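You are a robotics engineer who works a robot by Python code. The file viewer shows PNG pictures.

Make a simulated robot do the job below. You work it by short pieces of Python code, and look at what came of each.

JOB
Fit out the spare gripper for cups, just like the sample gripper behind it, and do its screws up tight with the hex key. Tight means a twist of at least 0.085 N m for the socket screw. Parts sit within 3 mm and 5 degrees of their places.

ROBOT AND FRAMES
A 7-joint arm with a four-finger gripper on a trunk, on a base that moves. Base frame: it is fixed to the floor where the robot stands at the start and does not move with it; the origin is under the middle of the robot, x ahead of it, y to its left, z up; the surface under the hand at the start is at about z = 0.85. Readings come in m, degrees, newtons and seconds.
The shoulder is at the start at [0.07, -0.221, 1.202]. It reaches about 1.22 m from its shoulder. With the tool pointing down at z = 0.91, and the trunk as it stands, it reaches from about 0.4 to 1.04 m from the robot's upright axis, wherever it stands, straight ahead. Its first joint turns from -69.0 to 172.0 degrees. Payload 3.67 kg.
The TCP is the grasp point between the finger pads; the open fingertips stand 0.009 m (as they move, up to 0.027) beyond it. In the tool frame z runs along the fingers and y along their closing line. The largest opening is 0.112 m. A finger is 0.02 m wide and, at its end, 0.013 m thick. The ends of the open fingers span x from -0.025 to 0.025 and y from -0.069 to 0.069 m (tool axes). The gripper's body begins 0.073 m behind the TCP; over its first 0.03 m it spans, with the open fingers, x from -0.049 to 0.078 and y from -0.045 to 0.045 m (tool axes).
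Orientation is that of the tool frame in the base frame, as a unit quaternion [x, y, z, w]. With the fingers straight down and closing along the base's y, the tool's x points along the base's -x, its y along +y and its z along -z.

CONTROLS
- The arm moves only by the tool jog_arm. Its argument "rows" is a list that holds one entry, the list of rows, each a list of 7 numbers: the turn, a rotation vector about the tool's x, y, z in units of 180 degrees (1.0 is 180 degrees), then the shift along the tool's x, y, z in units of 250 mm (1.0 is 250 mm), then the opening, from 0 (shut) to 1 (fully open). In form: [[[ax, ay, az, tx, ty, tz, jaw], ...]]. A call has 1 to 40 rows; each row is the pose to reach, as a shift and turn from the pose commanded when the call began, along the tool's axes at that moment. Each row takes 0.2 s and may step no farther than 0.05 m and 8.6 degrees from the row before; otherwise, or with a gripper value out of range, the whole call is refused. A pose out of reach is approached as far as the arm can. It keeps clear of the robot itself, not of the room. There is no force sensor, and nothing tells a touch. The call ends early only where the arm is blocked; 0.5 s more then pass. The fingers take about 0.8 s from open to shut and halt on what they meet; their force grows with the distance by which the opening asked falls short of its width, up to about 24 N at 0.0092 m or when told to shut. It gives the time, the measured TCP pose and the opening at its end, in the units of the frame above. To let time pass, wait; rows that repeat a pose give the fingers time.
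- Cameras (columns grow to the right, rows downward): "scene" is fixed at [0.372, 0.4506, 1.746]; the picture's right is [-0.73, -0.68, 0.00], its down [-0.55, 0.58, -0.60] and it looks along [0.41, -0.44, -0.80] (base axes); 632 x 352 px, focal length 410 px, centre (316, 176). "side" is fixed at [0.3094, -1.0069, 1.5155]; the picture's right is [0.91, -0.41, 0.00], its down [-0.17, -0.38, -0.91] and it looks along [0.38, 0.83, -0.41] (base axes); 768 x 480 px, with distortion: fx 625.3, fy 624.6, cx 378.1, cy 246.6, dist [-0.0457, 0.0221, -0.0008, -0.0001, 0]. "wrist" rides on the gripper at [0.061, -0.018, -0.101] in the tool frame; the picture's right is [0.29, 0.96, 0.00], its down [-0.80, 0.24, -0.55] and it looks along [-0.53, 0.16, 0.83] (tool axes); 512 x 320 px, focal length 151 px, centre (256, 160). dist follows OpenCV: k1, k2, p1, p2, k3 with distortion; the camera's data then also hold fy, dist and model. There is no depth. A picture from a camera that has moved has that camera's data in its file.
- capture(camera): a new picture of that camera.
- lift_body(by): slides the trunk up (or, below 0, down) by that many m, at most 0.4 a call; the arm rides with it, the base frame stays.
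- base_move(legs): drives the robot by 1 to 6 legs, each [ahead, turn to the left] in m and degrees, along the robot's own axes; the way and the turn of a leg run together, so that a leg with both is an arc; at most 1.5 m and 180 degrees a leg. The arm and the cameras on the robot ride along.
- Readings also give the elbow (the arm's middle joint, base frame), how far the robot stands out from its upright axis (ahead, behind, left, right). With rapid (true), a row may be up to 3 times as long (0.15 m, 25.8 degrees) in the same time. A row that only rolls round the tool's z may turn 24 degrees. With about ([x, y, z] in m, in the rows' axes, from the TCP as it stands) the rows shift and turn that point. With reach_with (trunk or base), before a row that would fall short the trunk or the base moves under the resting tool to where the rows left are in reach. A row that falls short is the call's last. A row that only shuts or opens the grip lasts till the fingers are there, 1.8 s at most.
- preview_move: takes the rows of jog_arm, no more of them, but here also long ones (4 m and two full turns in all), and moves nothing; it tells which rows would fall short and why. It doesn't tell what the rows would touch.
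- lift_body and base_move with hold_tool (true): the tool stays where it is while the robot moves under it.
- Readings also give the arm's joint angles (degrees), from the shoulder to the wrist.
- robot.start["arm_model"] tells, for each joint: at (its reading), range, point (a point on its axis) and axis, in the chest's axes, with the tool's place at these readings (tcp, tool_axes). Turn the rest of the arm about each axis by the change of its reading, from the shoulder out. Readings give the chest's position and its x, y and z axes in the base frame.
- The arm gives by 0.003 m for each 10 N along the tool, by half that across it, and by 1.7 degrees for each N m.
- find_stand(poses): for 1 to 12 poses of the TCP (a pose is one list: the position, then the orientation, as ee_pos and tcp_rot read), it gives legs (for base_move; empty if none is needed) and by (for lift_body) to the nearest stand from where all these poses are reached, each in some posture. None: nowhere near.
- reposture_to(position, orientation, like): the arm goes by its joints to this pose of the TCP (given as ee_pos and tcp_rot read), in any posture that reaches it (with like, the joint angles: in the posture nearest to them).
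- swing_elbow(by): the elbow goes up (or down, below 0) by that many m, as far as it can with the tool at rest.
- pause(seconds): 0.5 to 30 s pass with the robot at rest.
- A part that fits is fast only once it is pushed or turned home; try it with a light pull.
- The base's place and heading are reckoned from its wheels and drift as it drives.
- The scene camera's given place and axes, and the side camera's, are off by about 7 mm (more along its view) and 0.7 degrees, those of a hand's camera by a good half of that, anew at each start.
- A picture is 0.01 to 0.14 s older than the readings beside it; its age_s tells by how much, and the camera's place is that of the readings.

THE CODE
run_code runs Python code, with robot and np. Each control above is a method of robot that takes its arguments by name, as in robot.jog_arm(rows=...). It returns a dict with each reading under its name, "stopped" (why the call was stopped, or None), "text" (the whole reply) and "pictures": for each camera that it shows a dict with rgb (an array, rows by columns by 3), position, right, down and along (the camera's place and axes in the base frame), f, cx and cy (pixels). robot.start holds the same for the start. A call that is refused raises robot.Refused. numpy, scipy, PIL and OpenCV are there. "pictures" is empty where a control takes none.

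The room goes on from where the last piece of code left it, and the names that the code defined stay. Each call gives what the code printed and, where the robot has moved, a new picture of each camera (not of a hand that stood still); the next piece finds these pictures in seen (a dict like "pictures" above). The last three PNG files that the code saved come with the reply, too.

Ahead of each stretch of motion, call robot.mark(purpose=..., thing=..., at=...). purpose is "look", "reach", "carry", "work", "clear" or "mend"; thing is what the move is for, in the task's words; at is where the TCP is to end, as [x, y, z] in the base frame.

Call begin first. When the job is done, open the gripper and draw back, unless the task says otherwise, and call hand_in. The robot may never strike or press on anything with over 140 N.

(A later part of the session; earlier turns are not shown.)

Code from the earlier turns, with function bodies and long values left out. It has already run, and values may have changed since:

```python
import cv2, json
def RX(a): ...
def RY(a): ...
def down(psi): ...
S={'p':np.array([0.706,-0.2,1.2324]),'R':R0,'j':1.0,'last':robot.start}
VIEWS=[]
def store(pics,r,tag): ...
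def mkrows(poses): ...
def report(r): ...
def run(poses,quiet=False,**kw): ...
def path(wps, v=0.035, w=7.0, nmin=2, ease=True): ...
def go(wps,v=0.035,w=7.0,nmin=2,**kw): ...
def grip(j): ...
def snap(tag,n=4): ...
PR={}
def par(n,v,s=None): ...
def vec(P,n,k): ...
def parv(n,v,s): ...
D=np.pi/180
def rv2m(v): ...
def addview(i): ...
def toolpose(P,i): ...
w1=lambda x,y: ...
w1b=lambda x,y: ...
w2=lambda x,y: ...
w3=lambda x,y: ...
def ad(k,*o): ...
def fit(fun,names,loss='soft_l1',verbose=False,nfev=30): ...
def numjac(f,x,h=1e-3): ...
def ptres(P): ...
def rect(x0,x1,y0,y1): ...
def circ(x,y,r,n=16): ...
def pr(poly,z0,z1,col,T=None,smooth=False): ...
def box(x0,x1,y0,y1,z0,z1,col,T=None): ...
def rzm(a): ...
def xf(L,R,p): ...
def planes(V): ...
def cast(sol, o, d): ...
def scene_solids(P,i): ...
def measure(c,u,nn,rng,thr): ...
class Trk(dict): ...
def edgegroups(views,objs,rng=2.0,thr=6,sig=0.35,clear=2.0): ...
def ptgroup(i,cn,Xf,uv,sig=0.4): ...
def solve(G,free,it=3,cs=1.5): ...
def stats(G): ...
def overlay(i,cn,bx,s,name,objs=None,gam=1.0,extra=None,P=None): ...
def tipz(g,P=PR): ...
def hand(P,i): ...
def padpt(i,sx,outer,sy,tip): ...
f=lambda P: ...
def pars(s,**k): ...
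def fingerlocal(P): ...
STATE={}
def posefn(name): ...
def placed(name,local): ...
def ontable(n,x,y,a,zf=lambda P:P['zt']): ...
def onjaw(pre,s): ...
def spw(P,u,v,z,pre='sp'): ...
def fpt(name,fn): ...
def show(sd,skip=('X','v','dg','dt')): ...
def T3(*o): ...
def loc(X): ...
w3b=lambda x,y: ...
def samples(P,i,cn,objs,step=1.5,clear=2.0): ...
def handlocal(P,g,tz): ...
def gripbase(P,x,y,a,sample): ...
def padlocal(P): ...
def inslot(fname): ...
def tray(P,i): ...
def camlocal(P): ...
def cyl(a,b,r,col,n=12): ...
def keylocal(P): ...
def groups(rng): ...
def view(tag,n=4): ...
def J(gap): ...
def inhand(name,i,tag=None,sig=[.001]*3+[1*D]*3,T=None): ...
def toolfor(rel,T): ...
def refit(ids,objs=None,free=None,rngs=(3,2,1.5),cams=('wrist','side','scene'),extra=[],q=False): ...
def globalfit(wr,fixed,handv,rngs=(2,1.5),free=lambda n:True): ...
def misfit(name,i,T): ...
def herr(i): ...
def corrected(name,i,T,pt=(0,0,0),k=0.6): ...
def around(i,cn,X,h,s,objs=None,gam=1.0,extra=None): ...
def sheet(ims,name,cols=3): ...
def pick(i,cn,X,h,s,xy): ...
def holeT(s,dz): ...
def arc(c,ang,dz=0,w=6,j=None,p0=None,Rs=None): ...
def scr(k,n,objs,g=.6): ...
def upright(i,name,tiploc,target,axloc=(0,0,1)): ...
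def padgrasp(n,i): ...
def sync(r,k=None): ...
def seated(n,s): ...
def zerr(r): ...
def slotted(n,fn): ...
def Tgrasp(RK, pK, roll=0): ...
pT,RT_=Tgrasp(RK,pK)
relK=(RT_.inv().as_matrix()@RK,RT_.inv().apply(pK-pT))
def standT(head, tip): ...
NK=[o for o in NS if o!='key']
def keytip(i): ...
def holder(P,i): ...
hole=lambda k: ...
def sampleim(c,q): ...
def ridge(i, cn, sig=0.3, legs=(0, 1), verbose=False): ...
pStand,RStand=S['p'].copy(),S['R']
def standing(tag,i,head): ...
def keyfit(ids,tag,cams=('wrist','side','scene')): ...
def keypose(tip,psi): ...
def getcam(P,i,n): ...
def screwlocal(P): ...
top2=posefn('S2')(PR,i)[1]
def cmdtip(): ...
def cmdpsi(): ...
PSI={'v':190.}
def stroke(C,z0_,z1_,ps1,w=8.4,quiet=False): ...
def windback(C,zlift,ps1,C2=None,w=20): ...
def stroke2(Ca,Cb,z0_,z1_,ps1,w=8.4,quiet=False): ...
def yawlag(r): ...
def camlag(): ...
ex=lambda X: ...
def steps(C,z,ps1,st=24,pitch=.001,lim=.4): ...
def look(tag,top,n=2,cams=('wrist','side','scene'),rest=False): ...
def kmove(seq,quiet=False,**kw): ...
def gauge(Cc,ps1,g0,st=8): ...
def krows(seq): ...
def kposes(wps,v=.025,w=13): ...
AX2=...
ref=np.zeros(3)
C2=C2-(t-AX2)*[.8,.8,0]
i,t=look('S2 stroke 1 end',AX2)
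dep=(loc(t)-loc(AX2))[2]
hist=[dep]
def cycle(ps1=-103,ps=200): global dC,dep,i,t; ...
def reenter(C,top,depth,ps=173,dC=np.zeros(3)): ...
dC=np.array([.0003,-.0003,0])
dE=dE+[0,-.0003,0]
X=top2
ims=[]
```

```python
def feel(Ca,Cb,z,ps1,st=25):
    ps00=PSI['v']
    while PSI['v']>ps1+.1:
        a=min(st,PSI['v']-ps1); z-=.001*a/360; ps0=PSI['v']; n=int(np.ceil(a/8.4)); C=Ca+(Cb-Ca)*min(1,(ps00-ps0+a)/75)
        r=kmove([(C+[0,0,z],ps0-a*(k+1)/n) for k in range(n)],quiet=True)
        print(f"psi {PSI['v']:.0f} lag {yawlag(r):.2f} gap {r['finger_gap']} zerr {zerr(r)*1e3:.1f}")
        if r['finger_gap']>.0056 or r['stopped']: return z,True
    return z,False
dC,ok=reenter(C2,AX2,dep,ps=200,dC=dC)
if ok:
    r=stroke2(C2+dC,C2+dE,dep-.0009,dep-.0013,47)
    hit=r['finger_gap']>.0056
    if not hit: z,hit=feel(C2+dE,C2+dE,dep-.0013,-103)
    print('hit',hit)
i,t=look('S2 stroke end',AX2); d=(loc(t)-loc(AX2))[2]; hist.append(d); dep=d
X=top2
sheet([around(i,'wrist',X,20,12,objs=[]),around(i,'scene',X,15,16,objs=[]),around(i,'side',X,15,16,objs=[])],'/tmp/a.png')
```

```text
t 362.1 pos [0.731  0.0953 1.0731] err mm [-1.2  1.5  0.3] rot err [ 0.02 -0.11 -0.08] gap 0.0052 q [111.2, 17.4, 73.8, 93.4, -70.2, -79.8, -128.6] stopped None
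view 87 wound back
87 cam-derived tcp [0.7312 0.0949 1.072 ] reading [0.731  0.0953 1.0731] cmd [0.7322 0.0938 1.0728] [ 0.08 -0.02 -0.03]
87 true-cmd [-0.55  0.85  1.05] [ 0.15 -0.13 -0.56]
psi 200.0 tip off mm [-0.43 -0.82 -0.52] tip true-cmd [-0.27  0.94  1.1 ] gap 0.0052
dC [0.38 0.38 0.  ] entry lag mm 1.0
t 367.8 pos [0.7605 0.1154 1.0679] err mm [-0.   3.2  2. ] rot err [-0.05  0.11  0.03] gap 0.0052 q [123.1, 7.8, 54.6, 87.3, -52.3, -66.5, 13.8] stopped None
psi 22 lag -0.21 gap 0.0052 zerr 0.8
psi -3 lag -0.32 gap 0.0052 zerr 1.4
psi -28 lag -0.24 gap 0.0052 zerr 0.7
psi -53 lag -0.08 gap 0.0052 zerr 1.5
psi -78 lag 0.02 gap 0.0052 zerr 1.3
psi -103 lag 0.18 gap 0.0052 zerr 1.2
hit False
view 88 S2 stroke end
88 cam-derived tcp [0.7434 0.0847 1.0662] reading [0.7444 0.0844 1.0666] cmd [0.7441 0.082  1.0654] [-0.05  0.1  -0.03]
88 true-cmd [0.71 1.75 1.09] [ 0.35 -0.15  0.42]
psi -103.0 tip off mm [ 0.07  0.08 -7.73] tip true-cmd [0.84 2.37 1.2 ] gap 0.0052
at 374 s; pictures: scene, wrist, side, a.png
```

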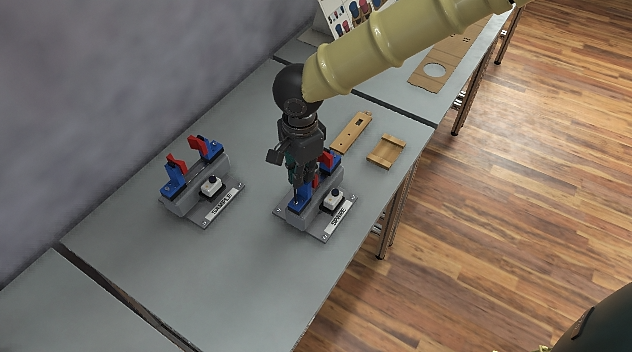

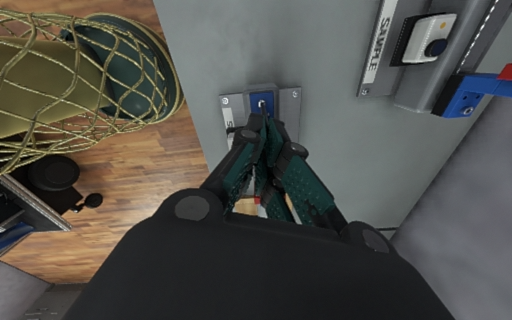

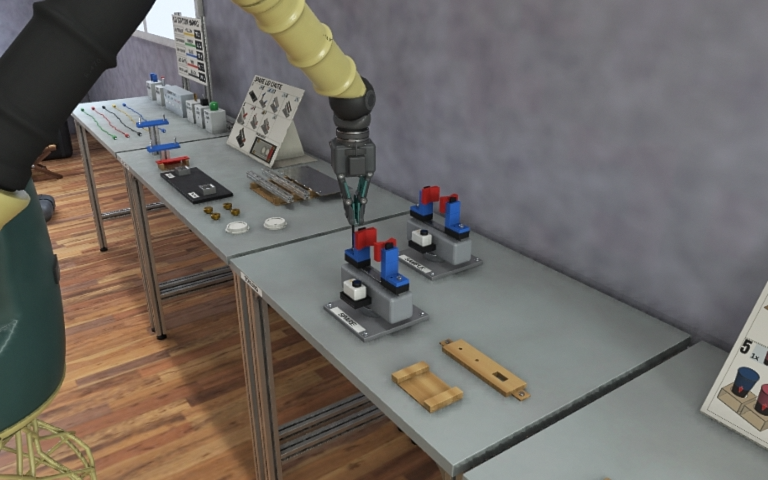

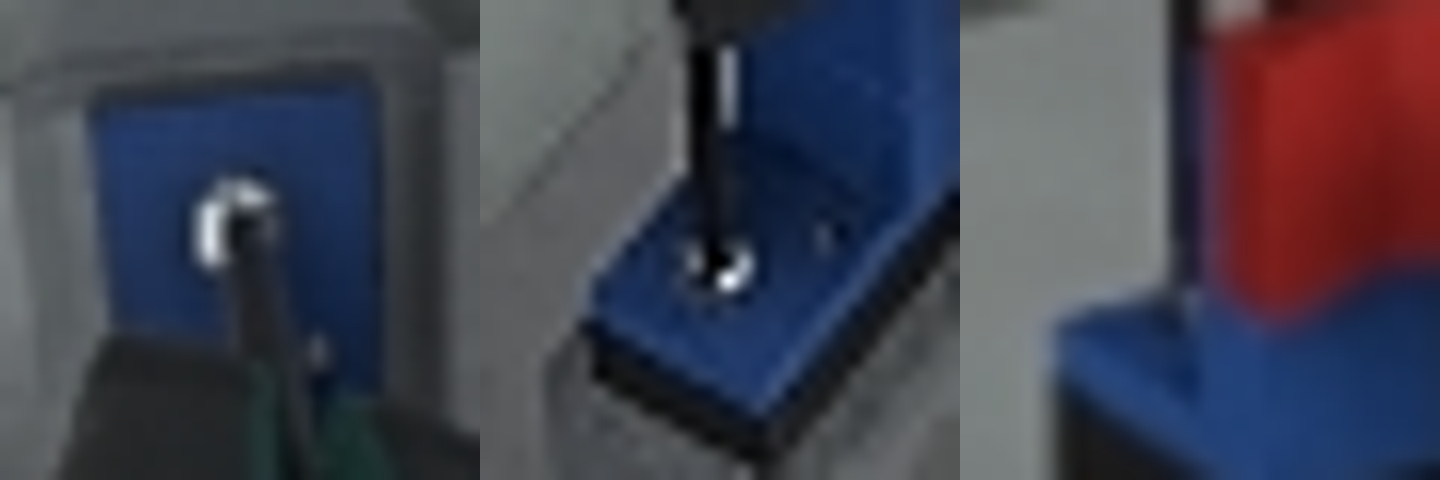

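```python
dC,ok=reenter(C2,AX2,dep,ps=200,dC=np.array([.0002,-.0001,0]))
if ok:
    z,hit=feel(C2+dC,C2+dE,dep-.0007,-103)
    print('hit',hit)
i,t=look('S2 stroke end',AX2); d=(loc(t)-loc(AX2))[2]; hist.append(d); print(yawlag(S['last']),camlag())
X=top2
sheet([around(i,'wrist',X,20,12,objs=[]),around(i,'scene',X,15,16,objs=[]),around(i,'side',X,15,16,objs=[])],'/tmp/a.png')
```

```text
t 378.4 pos [0.7323 0.0953 1.0725] err mm [0.1 1.5 0.6] rot err [0.32 0.17 0.17] gap 0.0052 q [110.7, 17.5, 74.3, 93.2, -70.3, -80.1, -128.9] stopped None
view 89 wound back
89 cam-derived tcp [0.7328 0.0951 1.0711] reading [0.7323 0.0953 1.0725] cmd [0.7322 0.0938 1.0719] [-0.02 -0.02 -0.12]
89 true-cmd [1.02 1.07 0.77] [0.35 0.14 0.07]
psi 200.0 tip off mm [ 0.72 -0.22 -1.67] tip true-cmd [0.77 1.68 0.77] gap 0.0052
dC [-0.25 -0.05  0.  ] entry lag mm 0.4
psi 175 lag 0.30 gap 0.0052 zerr 1.6
psi 150 lag 0.57 gap 0.0052 zerr 1.4
psi 125 lag 0.84 gap 0.0052 zerr 2.0
psi 100 lag 0.62 gap 0.0052 zerr 1.1
psi 75 lag 0.62 gap 0.0052 zerr 1.7
psi 50 lag 1.08 gap 0.0058 zerr 1.6
hit True
view 90 S2 stroke end
90 cam-derived tcp [0.7607 0.1157 1.0667] reading [0.7612 0.1172 1.0668] cmd [0.7598 0.1128 1.0652] [-0.07  0.06  0.02]
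90 true-cmd [0.38 2.92 1.61] [ 0.29 -0.38  1.98]
psi 50.0 tip off mm [ 0.83  0.62 -7.68] tip true-cmd [1.49 3.03 1.47] gap 0.0058
1.0794562753282595 1.0993629401811709
at 385 s; pictures: scene, wrist, side, a.png
```

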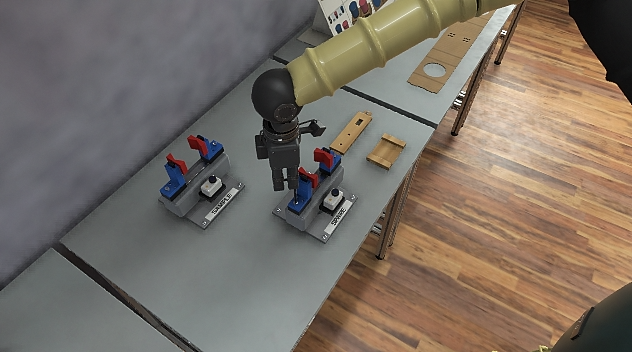

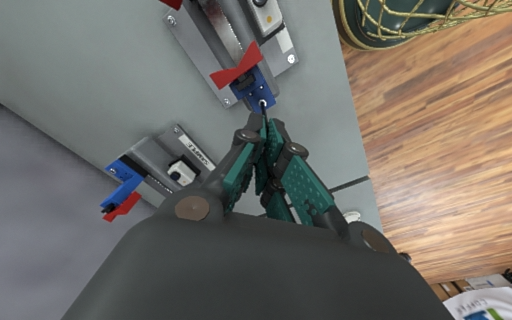

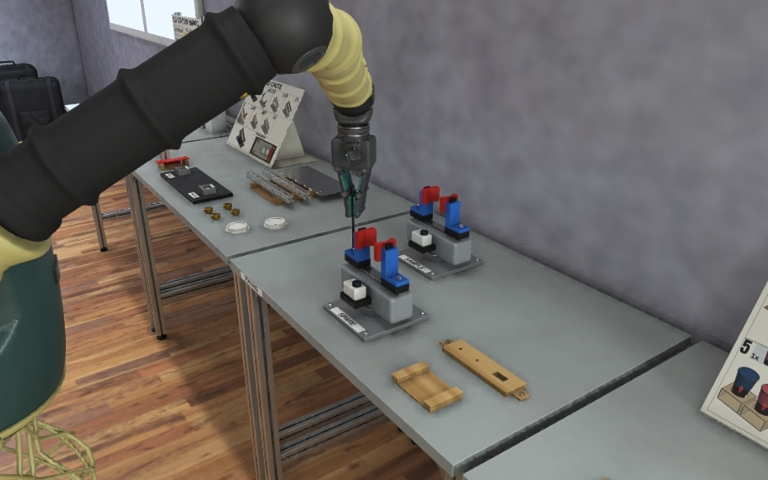

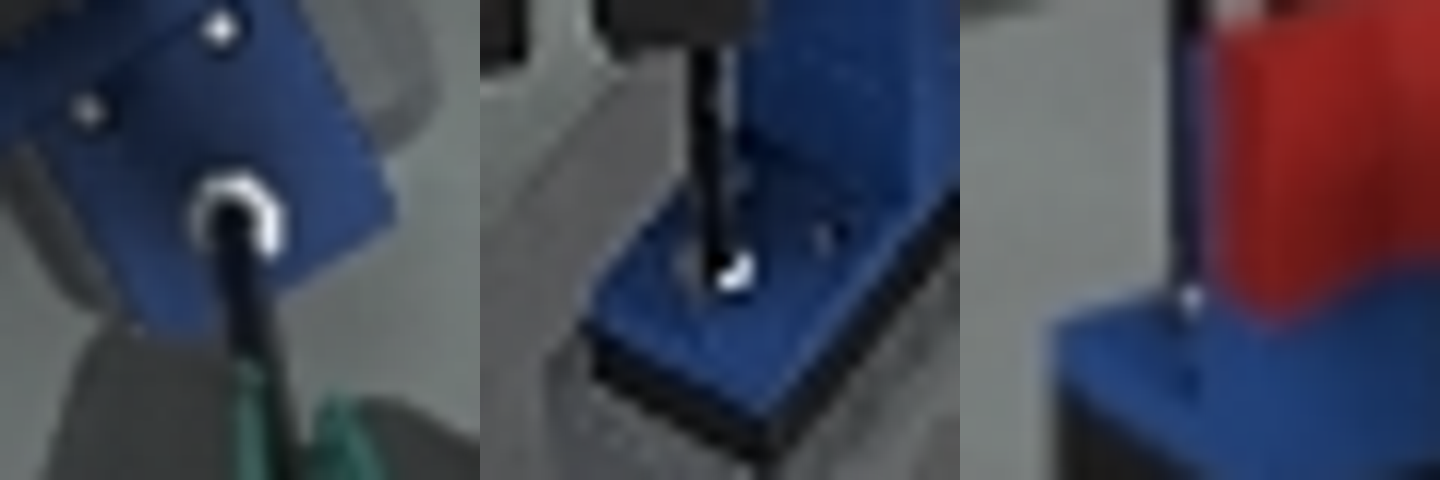

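```python
Cc=cmdtip()+[0,0,.001]
robot.mark(purpose='clear',thing='hex key out of the left screw',at=[float(x) for x in keypose(np.r_[Cc[:2],.983],53)[0]])
r=kmove([(Cc,52),(Cc,52.8)]); l=(yawlag(r)+camlag())/2; print('lag',l)
if abs(l)<.45:
    r=kmove([(Cc+[0,0,.002],52.8),(Cc+[0,0,.005],52.8),(Cc+[0,0,.010],52.8),(np.r_[Cc[:2],.983],52.8)])
i,t=look('out of S2',AX2)
X=top2-[0,0,.005]
sheet([around(i,'wrist',X,20,12,objs=[]),around(i,'scene',X,15,16,objs=[]),around(i,'side',X,15,16,objs=[])],'/tmp/a.png')
for k in range(40,52):
    V=VIEWS[k]; print(k,V['tag'],V['pc'].round(4),V['Rc'].as_matrix()[:,2].round(2),V['Rc'].as_matrix()[:,1].round(2),V['gap'],V['q'])
print(pStand,RStand.as_matrix().round(3),relK,pT,RT_.as_matrix().round(3),[s[0] for s in STATE['key']])
```

```text
t 385.9 pos [0.7602 0.1146 1.0658] err mm [ 1.1  1.2 -0.4] rot err [ 0.56 -0.1  -0.08] gap 0.0056 q [121.9, 9.0, 56.7, 87.6, -54.3, -67.4, 9.2] stopped None
lag -0.09226124708986749
t 387.2 pos [0.7583 0.1156 1.0807] err mm [-0.8  2.2  0.3] rot err [-0.26  0.   -0.23] gap 0.0056 q [122.9, 8.7, 56.8, 87.3, -53.6, -68.6, 9.0] stopped None
view 91 out of S2
91 cam-derived tcp [0.7588 0.1148 1.0797] reading [0.7583 0.1156 1.0807] cmd [0.7591 0.1134 1.0804] [ 0.07 -0.11  0.19]
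91 true-cmd [-1.54  1.74  1.72] [-0.11 -0.19  0.01]
psi 52.8 tip off mm [-2.09 -0.37  7.74] tip true-cmd [-1.21  1.55  1.71] gap 0.0056
40 cam in socket [0.694  0.0073 0.9381] [ 0.21  0.03 -0.98] [-0.15  0.99  0.  ] 0.0459 [139.2, -6.0, 22.0, 112.0, -38.4, -19.6, 46.0]
41 above key [ 0.7294 -0.2729  0.916 ] [-0.13  0.7  -0.71] [ 0.98  0.18 -0.  ] 0.0183 [125.1, 39.9, 18.0, 95.7, 3.1, -51.1, 61.6]
42 key gripped [ 0.73   -0.2751  0.8939] [-0.13  0.7  -0.71] [ 0.98  0.18 -0.  ] 0.0064 [122.5, 40.5, 19.1, 94.8, 2.5, -50.6, 60.7]
43 key lifted [ 0.73   -0.2751  0.9139] [-0.13  0.7  -0.71] [ 0.98  0.18 -0.  ] 0.0064 [124.5, 40.4, 18.4, 95.3, 2.6, -51.4, 61.6]
44 key over hole [ 0.8382 -0.2425  0.9377] [ 0.46  0.54 -0.7 ] [-0.76  0.64 -0.  ] 0.0064 [116.3, 50.7, 41.2, 101.7, -53.5, -16.6, -29.7]
45 key in hole [ 0.8391 -0.2444  0.9303] [ 0.46  0.54 -0.7 ] [-0.76  0.64 -0.  ] 0.0064 [115.6, 50.8, 41.4, 101.5, -53.4, -16.3, -30.2]
46 key in hole [ 0.8392 -0.245   0.9213] [ 0.46  0.54 -0.7 ] [-0.76  0.64 -0.  ] 0.0064 [115.2, 50.5, 41.0, 101.3, -53.7, -15.5, -30.3]
47 key standing [ 0.8392 -0.245   0.9218] [ 0.46  0.54 -0.7 ] [-0.76  0.64 -0.  ] 0.0359 [115.0, 50.7, 41.2, 101.3, -53.6, -15.5, -30.5]
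48 above standing key [ 0.8378 -0.2058  0.988 ] [ 0.  0. -1.] [-0.64 -0.77  0.  ] 0.0252 [116.9, 33.1, 49.9, 88.4, -65.2, -68.2, -97.4]
49 key regripped [ 0.8375 -0.2049  0.9452] [ 0.07 -0.07 -1.  ] [-0.64 -0.77  0.01] 0.0051 [116.0, 31.6, 46.8, 91.0, -71.9, -63.2, -92.5]
50 key drawn [ 0.8365 -0.2037  0.9611] [ 0.07 -0.07 -1.  ] [-0.64 -0.77  0.01] 0.0051 [116.8, 32.0, 47.5, 91.3, -71.6, -64.3, -92.6]
51 key over S1 [ 0.7598 -0.063   1.0787] [ 0. -0. -1.] [ 0.17 -0.98  0.  ] 0.0051 [119.9, 28.7, 60.9, 97.5, -65.0, -74.3, -131.3]
[ 0.8392 -0.245   0.9213] [[-0.453 -0.765  0.459]
 [-0.537  0.644  0.544]
 [-0.712 -0.    -0.703]] (array([[ 0.    ,  0.7071,  0.7071],
       [ 1.    , -0.    , -0.    ],
       [ 0.    ,  0.7071, -0.7071]]), array([-0.0349,  0.    ,  0.0053])) [ 0.7294 -0.2729  0.894 ] [[-0.126  0.984 -0.126]
 [ 0.696  0.178  0.696]
 [ 0.707 -0.    -0.707]] [0, 42, 47, 49]
at 387 s; pictures: scene, wrist, side, a.png
```

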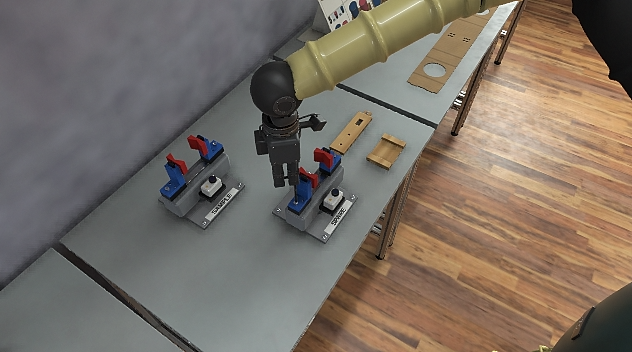

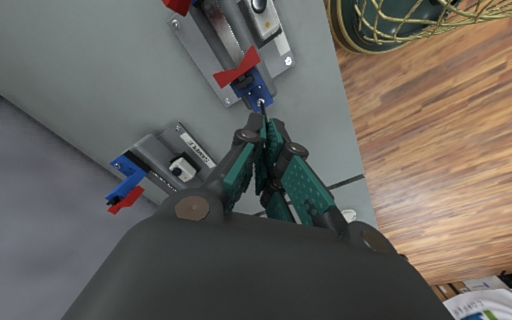

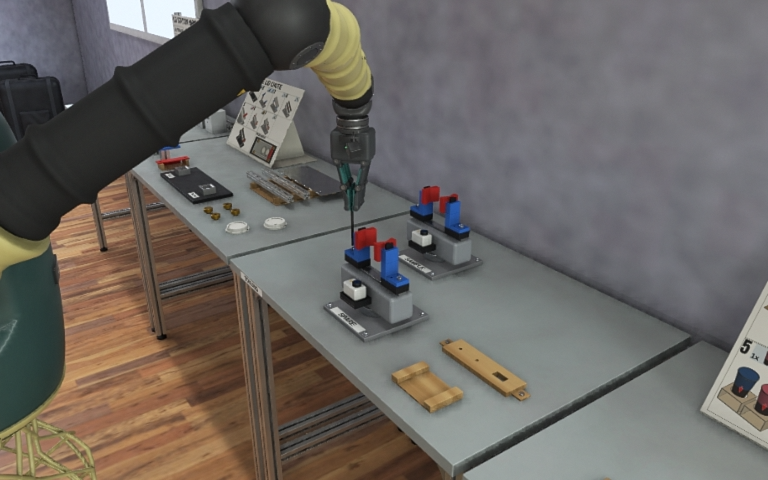

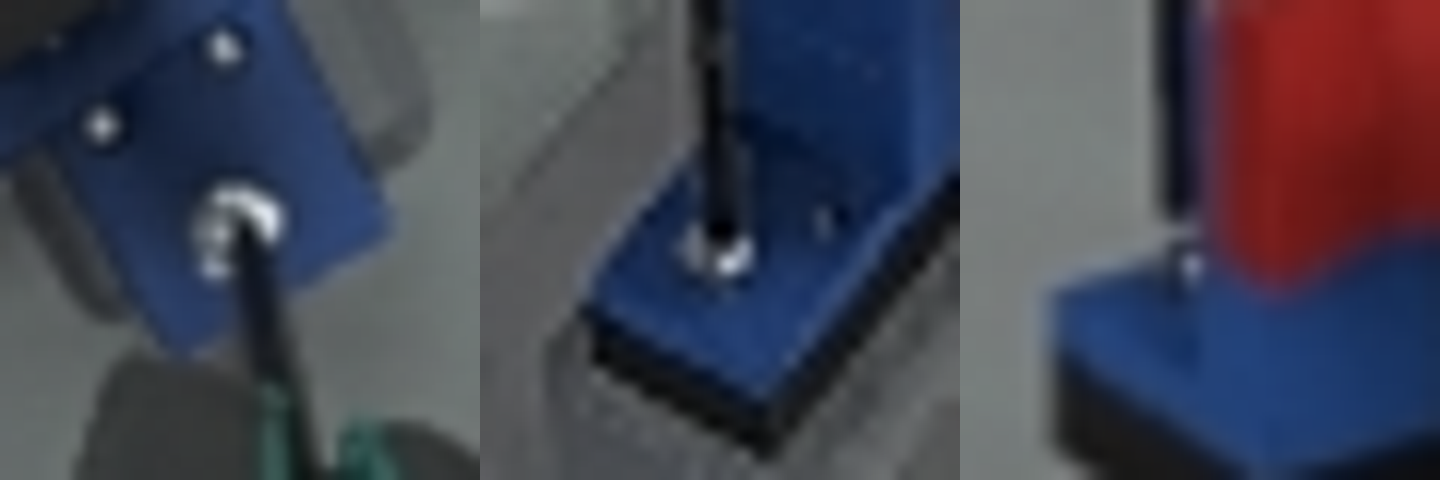

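```python
i=view('out of S2 rest',4);refit([i],q=True,objs=NK,rngs=(2.5,1.5),cams=('wrist',));herr(i)
X=top2+[0,0,.045]
sheet([around(i,'side',X,40,8,objs=[],gam=.7),around(i,'side',X,40,8,objs=['key'],gam=.7),around(i,'scene',X,32,10,objs=[],gam=.7),around(i,'scene',X,32,10,objs=['key'],gam=.7)],'/tmp/a.png',cols=2)
X=top2+[0,0,.09]
sheet([around(k,'side',X,20,16,objs=[],gam=.55) for k in(90,i)]+[around(k,'wrist',X,64,5,objs=[],gam=.55) for k in(90,i)],'/tmp/b.png',cols=2)
```

```text
view 92 out of S2 rest
92 cam-derived tcp [0.7588 0.1148 1.0797] reading [0.7583 0.1156 1.0807] cmd [0.7591 0.1134 1.0804] [ 0.07 -0.11  0.19]
92 true-cmd [-1.54  1.76  1.72] [-0.12 -0.19  0.01]
at 387 s; pictures: a.png, b.png
```

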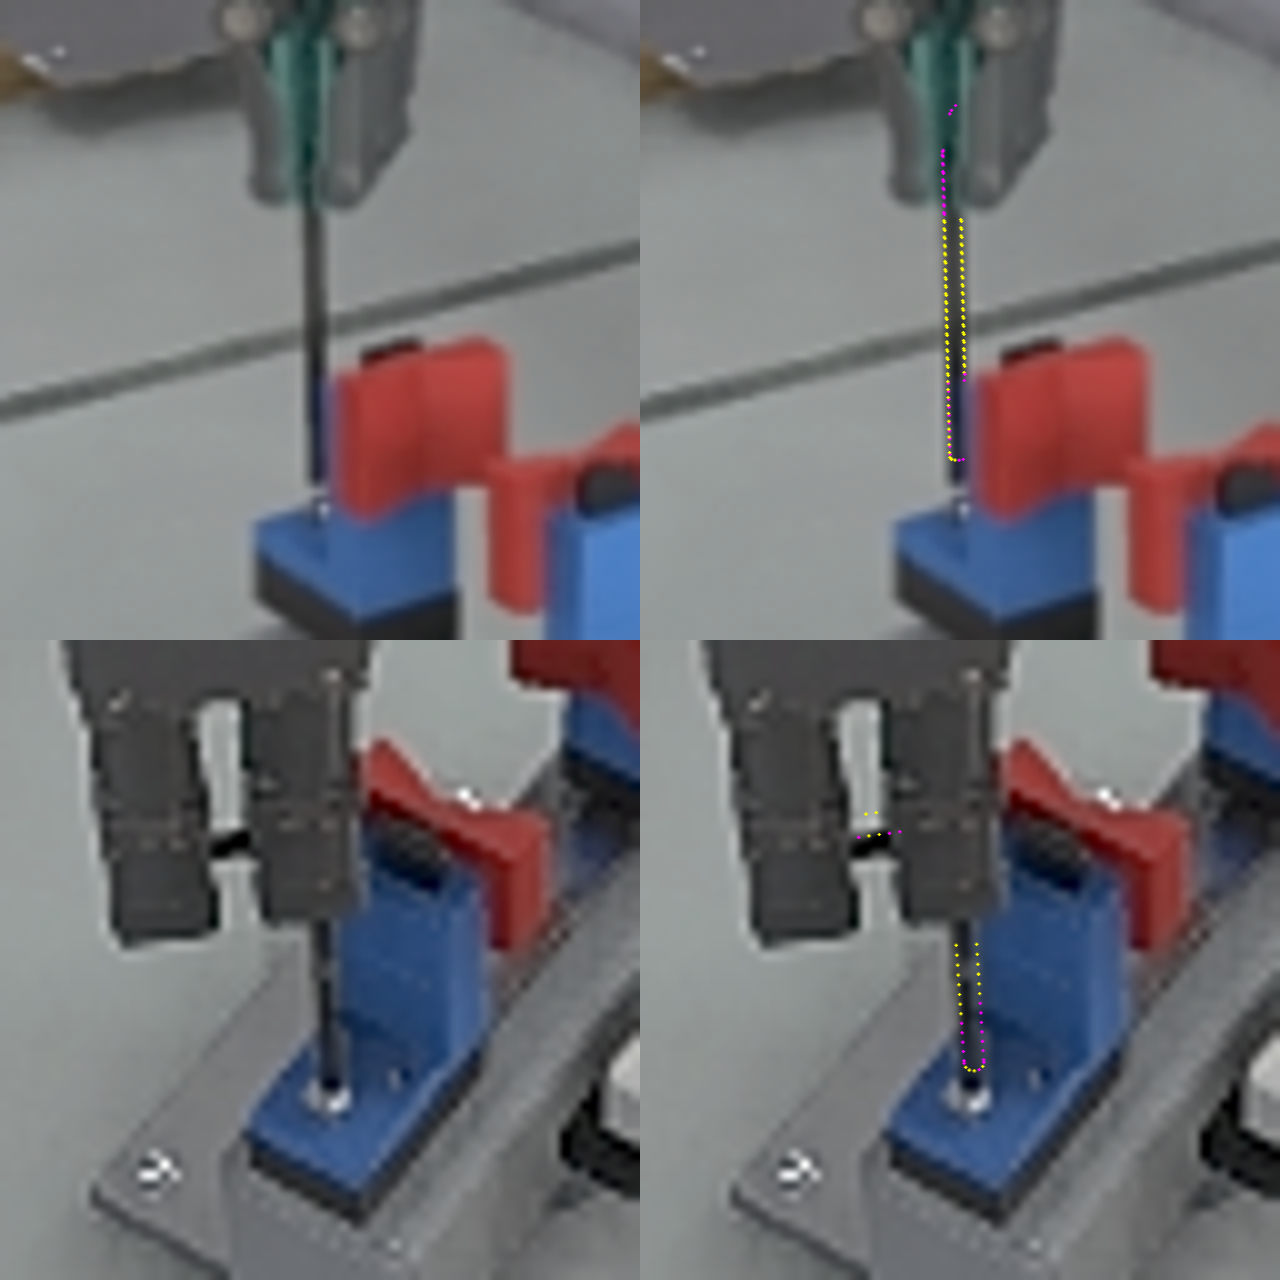

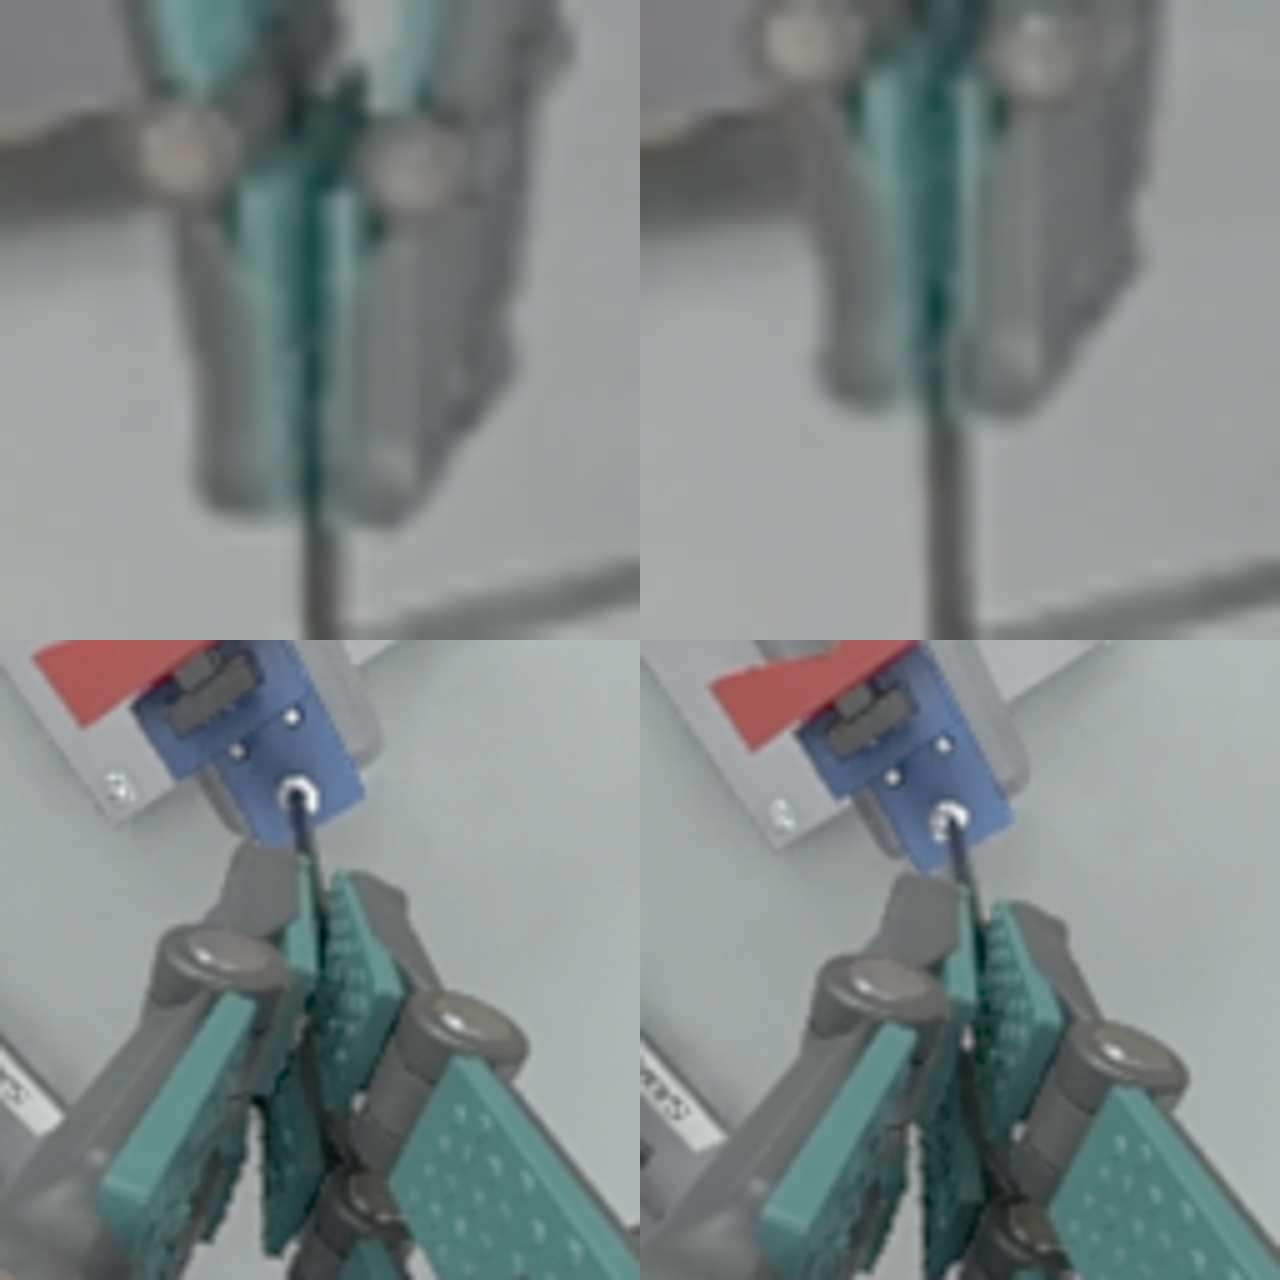

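```python
R_,p_=posefn('key')(PR,92); d_=R_[:,1]
hK2=inhand('key',91,T=(R_,p_+d_*.006),sig=[.0015,.0004,.002,1*D,1.5*D,1*D])
for rng in(2.5,1.5,1.5):
    G=edgegroups([(92,c) for c in('wrist','side','scene')],['key'],rng,sig=.6)+sum([ridge(92,c) for c in('wrist','side','scene')],[])
    sd=solve(G,lambda n:n.startswith('ihkey91_'))
show(sd);stats(G)
a,b=hK2.rel(PR); print('tip in tool',(b+a@[0,PR['kL'],0]).round(4),'axis',a[:,1].round(3),'short',a[:,0].round(3))
tt,d=keytip(92); c=getcam(PR,92,'side'); s=np.linspace(-.008,.005,27); u=c.proj(tt+np.outer(s,d)); print(np.round(sampleim(c,u)).astype(int))
X=top2+[0,0,.045]
sheet([around(92,'side',X,40,8,objs=['key'],gam=.7),around(92,'scene',X,32,10,objs=['key'],gam=.7),around(92,'wrist',X+[0,0,.04],64,5,objs=['key'],gam=.6)],'/tmp/a.png')
print(loc(tt), hole(2))
for k in(46,47,48,49,50):
    tt,d=keytip(k); R_,p_=posefn('key')(PR,k); print(k,((tt-hole(2))*1e3).round(2),d.round(3),R_[:,0].round(3)); herr(k)
```

```text
ihkey91_0 -0.06±0.58 | ihkey91_1 -0.02±0.23 | ihkey91_2 1.48±0.66 | ihkey91_3 -8.58±4.13 | ihkey91_4 -17.91±10.01 | ihkey91_5 5.31±16.33
92wr:key n23 0.28; 92si:key n72 0.23; 92sc:key n9 0.21; 92wr:ridge n23 0.15; 92si:ridge n35 0.13; 92sc:ridge n10 0.09
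tip in tool [0.0161 0.0009 0.1049] axis [-0.018  0.009  1.   ] short [-1.    -0.008 -0.018]
[ 23  23  22  21  21  21  21  21  20  20  19  19  18  19  20  24  29  37  48  62  78  92 102 105  98  86  72]
[-0.0012  0.0833  0.1276] [ 0.8568 -0.2216  0.8594]
46 [-0.12 -0.91 -9.1 ] [ 0.001  0.001 -1.   ] [-0.762  0.647 -0.   ]
46 true-cmd [-0.79  1.14  1.09] [-0.04  0.13 -0.26]
47 [ 0.08 -0.11 -9.24] [ 0.068 -0.072 -0.995] [-0.763  0.639 -0.098]
47 true-cmd [-0.94  1.58 -0.74] [ 0.23 -0.15 -0.3 ]
48 [ 0.08 -0.11 -9.24] [ 0.068 -0.072 -0.995] [-0.763  0.639 -0.098]
48 true-cmd [-0.79  1.58  0.62] [-0.05  0.11 -0.3 ]
49 [ 0.61  0.24 -9.53] [ 0.067 -0.069 -0.995] [-0.765  0.637 -0.096]
49 true-cmd [-0.22  1.71 -0.09] [0.16 0.07 0.27]
50 [0.11 0.85 6.27] [ 0.068 -0.069 -0.995] [-0.764  0.638 -0.096]
50 true-cmd [ 0.29  1.14 -0.23] [0.19 0.01 0.19]
at 387 s; pictures: a.png
```

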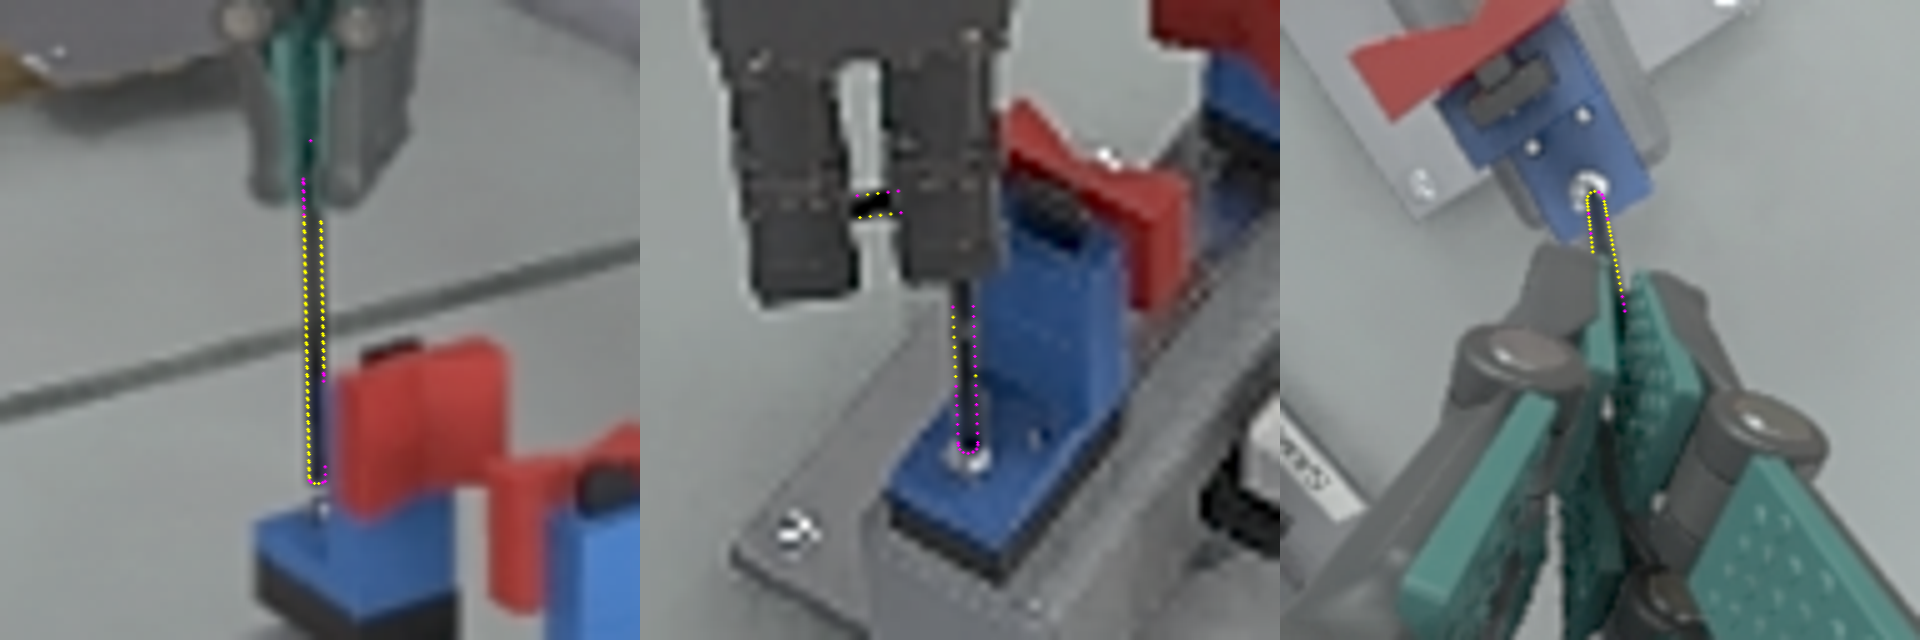

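```python
TIP=b+a@[0,PR['kL'],0]; OFF=np.array([-.0005,.0015,.0003])
H=hole(2); pH,RH=toolfor(hK2.rel(PR),standT(140,H+[0,0,.004])); pH=pH-OFF
print(pH,RH.as_matrix().round(3))
t0=cmdtip(); A=np.r_[t0[:2],0]; B=np.r_[(H-OFF)[:2],0]
def kp(tip,psi): return (*keypose(tip,psi),0)
wps=[kp(A+[0,0,1.035],60),kp(A*.9+B*.1+[0,0,1.055],68),kp(A*.4+B*.6+[0,0,1.05],102),kp(A*.07+B*.93+[0,0,.96],127),(pH+[0,0,.025],RH,0),(pH,RH,0)]
P_=path(wps,v=.032,w=7)
for p,R,j in P_: print(loc(p+R.apply(TIP)).round(3))
print(robot.preview_move(rows=[mkrows(P_)])['text'][:200])
robot.mark(purpose='carry',thing='hex key to the holder hole, to change grip',at=[float(x) for x in pH])
r=run(P_); PSI['v']=140
i=view('key over hole again',3);refit([i],q=True,objs=NK,rngs=(2.5,1.5),cams=('wrist',));herr(i)
keyfit([92,i],'ihkey91_')
tt,d=keytip(i); print(((tt-H)*1e3).round(2),d.round(3))
sheet([around(i,'wrist',H,20,12,objs=[]),around(i,'wrist',H,20,12,extra=[H]),around(i,'side',H,15,16,objs=[]),around(i,'side',H,15,16,extra=[H]),around(i,'scene',H,15,16,objs=[]),around(i,'scene',H,15,16,extra=[H])],'/tmp/a.png',cols=2)
```

```text
[ 0.8434 -0.2117  0.9677] [[ 0.771 -0.637  0.019]
 [-0.637 -0.771 -0.004]
 [ 0.018 -0.009 -1.   ]]
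[-0.001  0.082  0.14 ]
[-0.001  0.082  0.165]
[0.    0.079 0.19 ]
[0.005 0.048 0.205]
[0.009 0.017 0.205]
[ 0.014 -0.016  0.205]
[ 0.019 -0.05   0.204]
[ 0.024 -0.083  0.202]
[ 0.029 -0.113  0.201]
[ 0.033 -0.141  0.196]
[ 0.038 -0.169  0.181]
[ 0.042 -0.196  0.158]
[ 0.045 -0.218  0.133]
[ 0.047 -0.234  0.108]
[ 0.048 -0.248  0.079]
[ 0.05  -0.256  0.048]
[ 0.05  -0.257  0.025]
[ 0.05  -0.257  0.013]
every row is in reach
t 391.4 pos [ 0.8428 -0.2104  0.9675] err mm [-0.6  1.3 -0.2] rot err [ 0.18 -0.08  0.05] gap 0.0056 q [109.5, 37.0, 59.6, 88.5, -74.3, -72.0, -95.5] stopped None
view 93 key over hole again
93 cam-derived tcp [ 0.8428 -0.2103  0.9664] reading [ 0.8428 -0.2104  0.9675] cmd [ 0.8434 -0.2117  0.9677] [-0.02 -0.03 -0.01]
93 true-cmd [-1.41  0.66 -0.71] [ 0.15 -0.38  0.08]
ihkey91_0 1.19±0.25 | ihkey91_1 -0.08±0.18 | ihkey91_2 2.19±0.46 | ihkey91_3 0.84±2.88 | ihkey91_4 -21.05±4.15 | ihkey91_5 0.47±16.82
92wr:key n23 0.21; 93wr:key n24 0.14; 92wr:ridge n26 0.09; 92si:ridge n36 0.12; 92sc:ridge n10 0.56; 93wr:ridge n24 0.16; 93si:ridge n35 0.07; 93sc:ridge n14 0.02
[ 1.14 -0.46  2.39] [ 0.01   0.012 -1.   ]
at 391 s; pictures: scene, wrist, side, a.png
```

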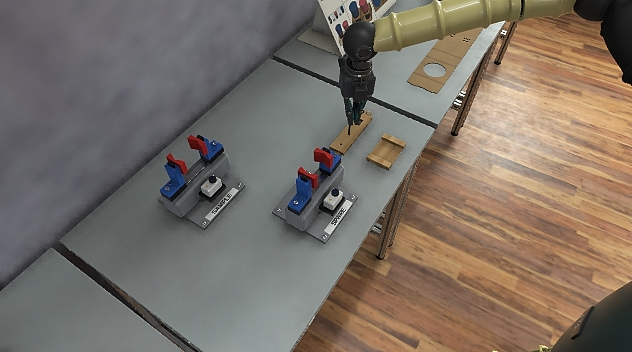

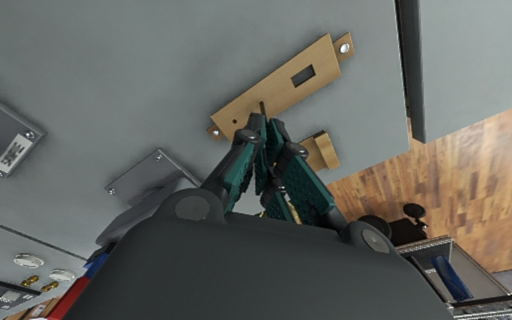

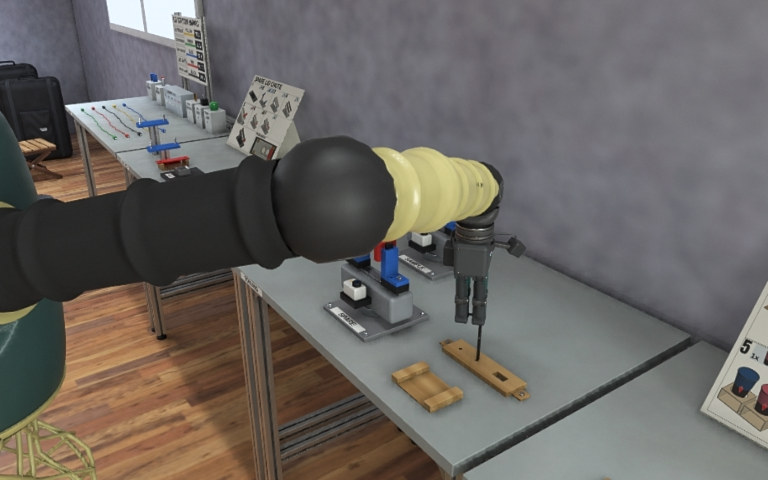

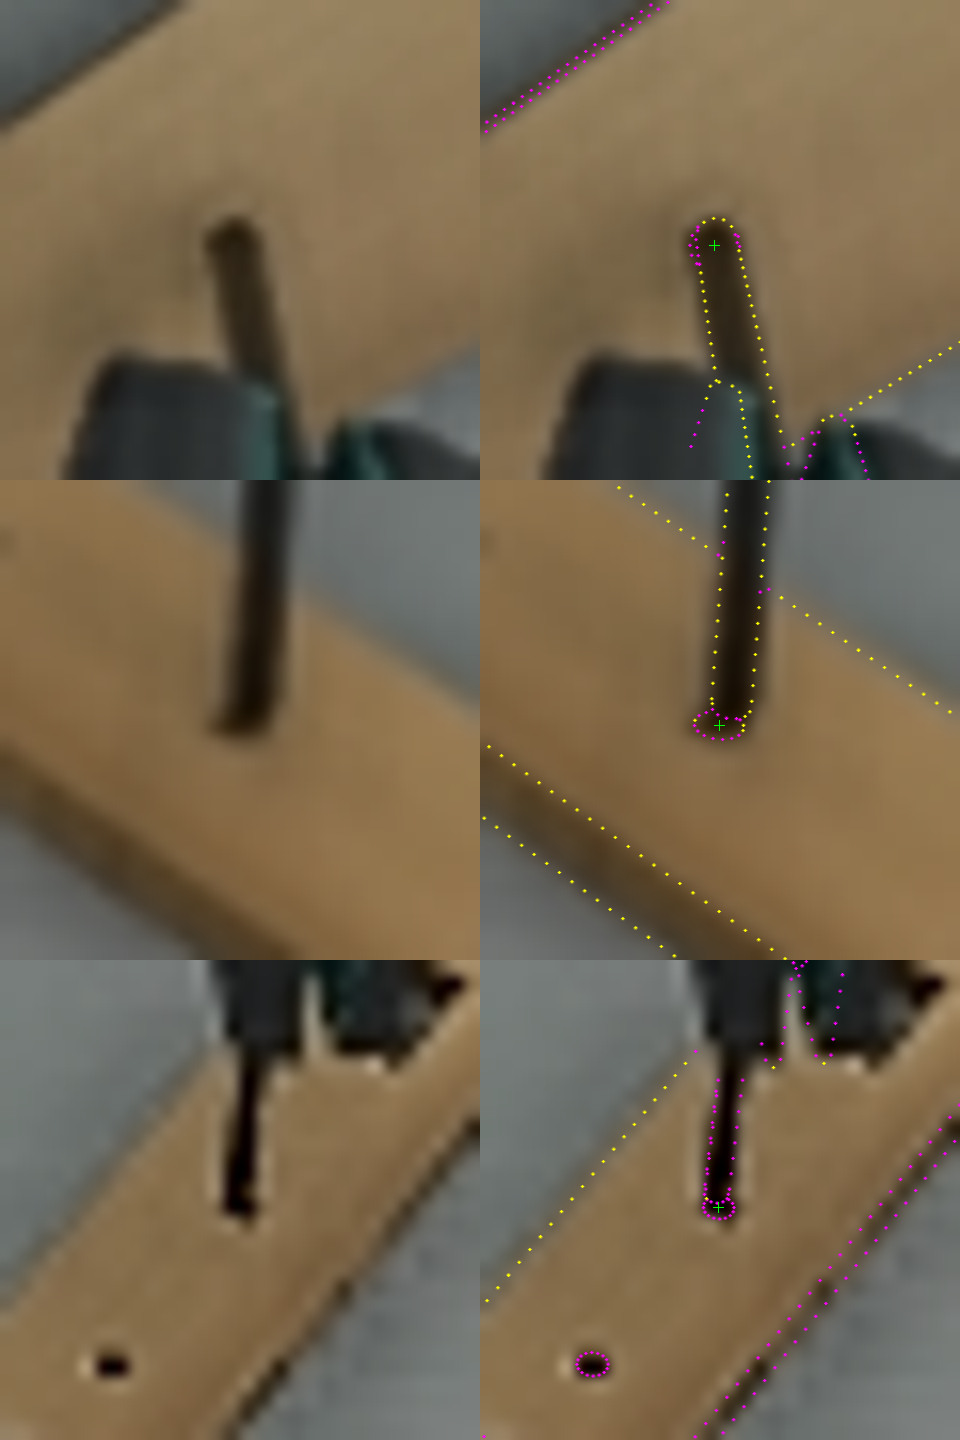

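```python
p1=S['p']-(tt-H)*[1,1,0]; z0=(tt-H)[2]
robot.mark(purpose='carry',thing='hex key into the holder hole',at=[float(x) for x in p1-[0,0,z0+.009]])
r=run([(p1,S['R'],0),(p1-[0,0,.001],S['R'],0),(p1-[0,0,z0+.001],S['R'],0),(p1-[0,0,z0+.003],S['R'],0),(p1-[0,0,z0+.005],S['R'],0)])
if zerr(r)<.0022: r=run([(p1-[0,0,z0+.0075],S['R'],0),(p1-[0,0,z0+.009],S['R'],0)])
i=view('key in hole again',3);refit([i],q=True,objs=NK,rngs=(2.5,1.5),cams=('wrist',));herr(i)
tt,d=keytip(i); print(((tt-H)*1e3).round(2),d.round(3))
X=H+[0,0,.05]
sheet([around(i,'side',X,40,8,objs=[],gam=.7),around(i,'side',X,40,8,objs=['key'],gam=.7),around(i,'wrist',H,20,16,objs=['key'])],'/tmp/a.png')
```

```text
t 392.6 pos [ 0.8419 -0.2095  0.9597] err mm [-0.4  1.7 -0.6] rot err [ 0.18 -0.08  0.05] gap 0.0056 q [109.2, 36.9, 59.2, 88.6, -74.5, -71.4, -95.2] stopped None
t 393.7 pos [ 0.8416 -0.2108  0.9544] err mm [-0.7  0.4 -1.9] rot err [ 0.07 -0.04  0.05] gap 0.0056 q [108.6, 37.1, 59.8, 88.6, -75.0, -71.6, -95.1] stopped None
view 94 key in hole again
94 cam-derived tcp [ 0.8418 -0.2101  0.9563] reading [ 0.8416 -0.2108  0.9544] cmd [ 0.8423 -0.2112  0.9563] [ 0.03 -0.04  0.02]
94 true-cmd [-0.73  1.14 -0.82] [-0.03 -0.1  -0.12]
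[ 0.13  0.12 -9.15] [ 0.005  0.009 -1.   ]
at 394 s; pictures: scene, wrist, side, a.png
```

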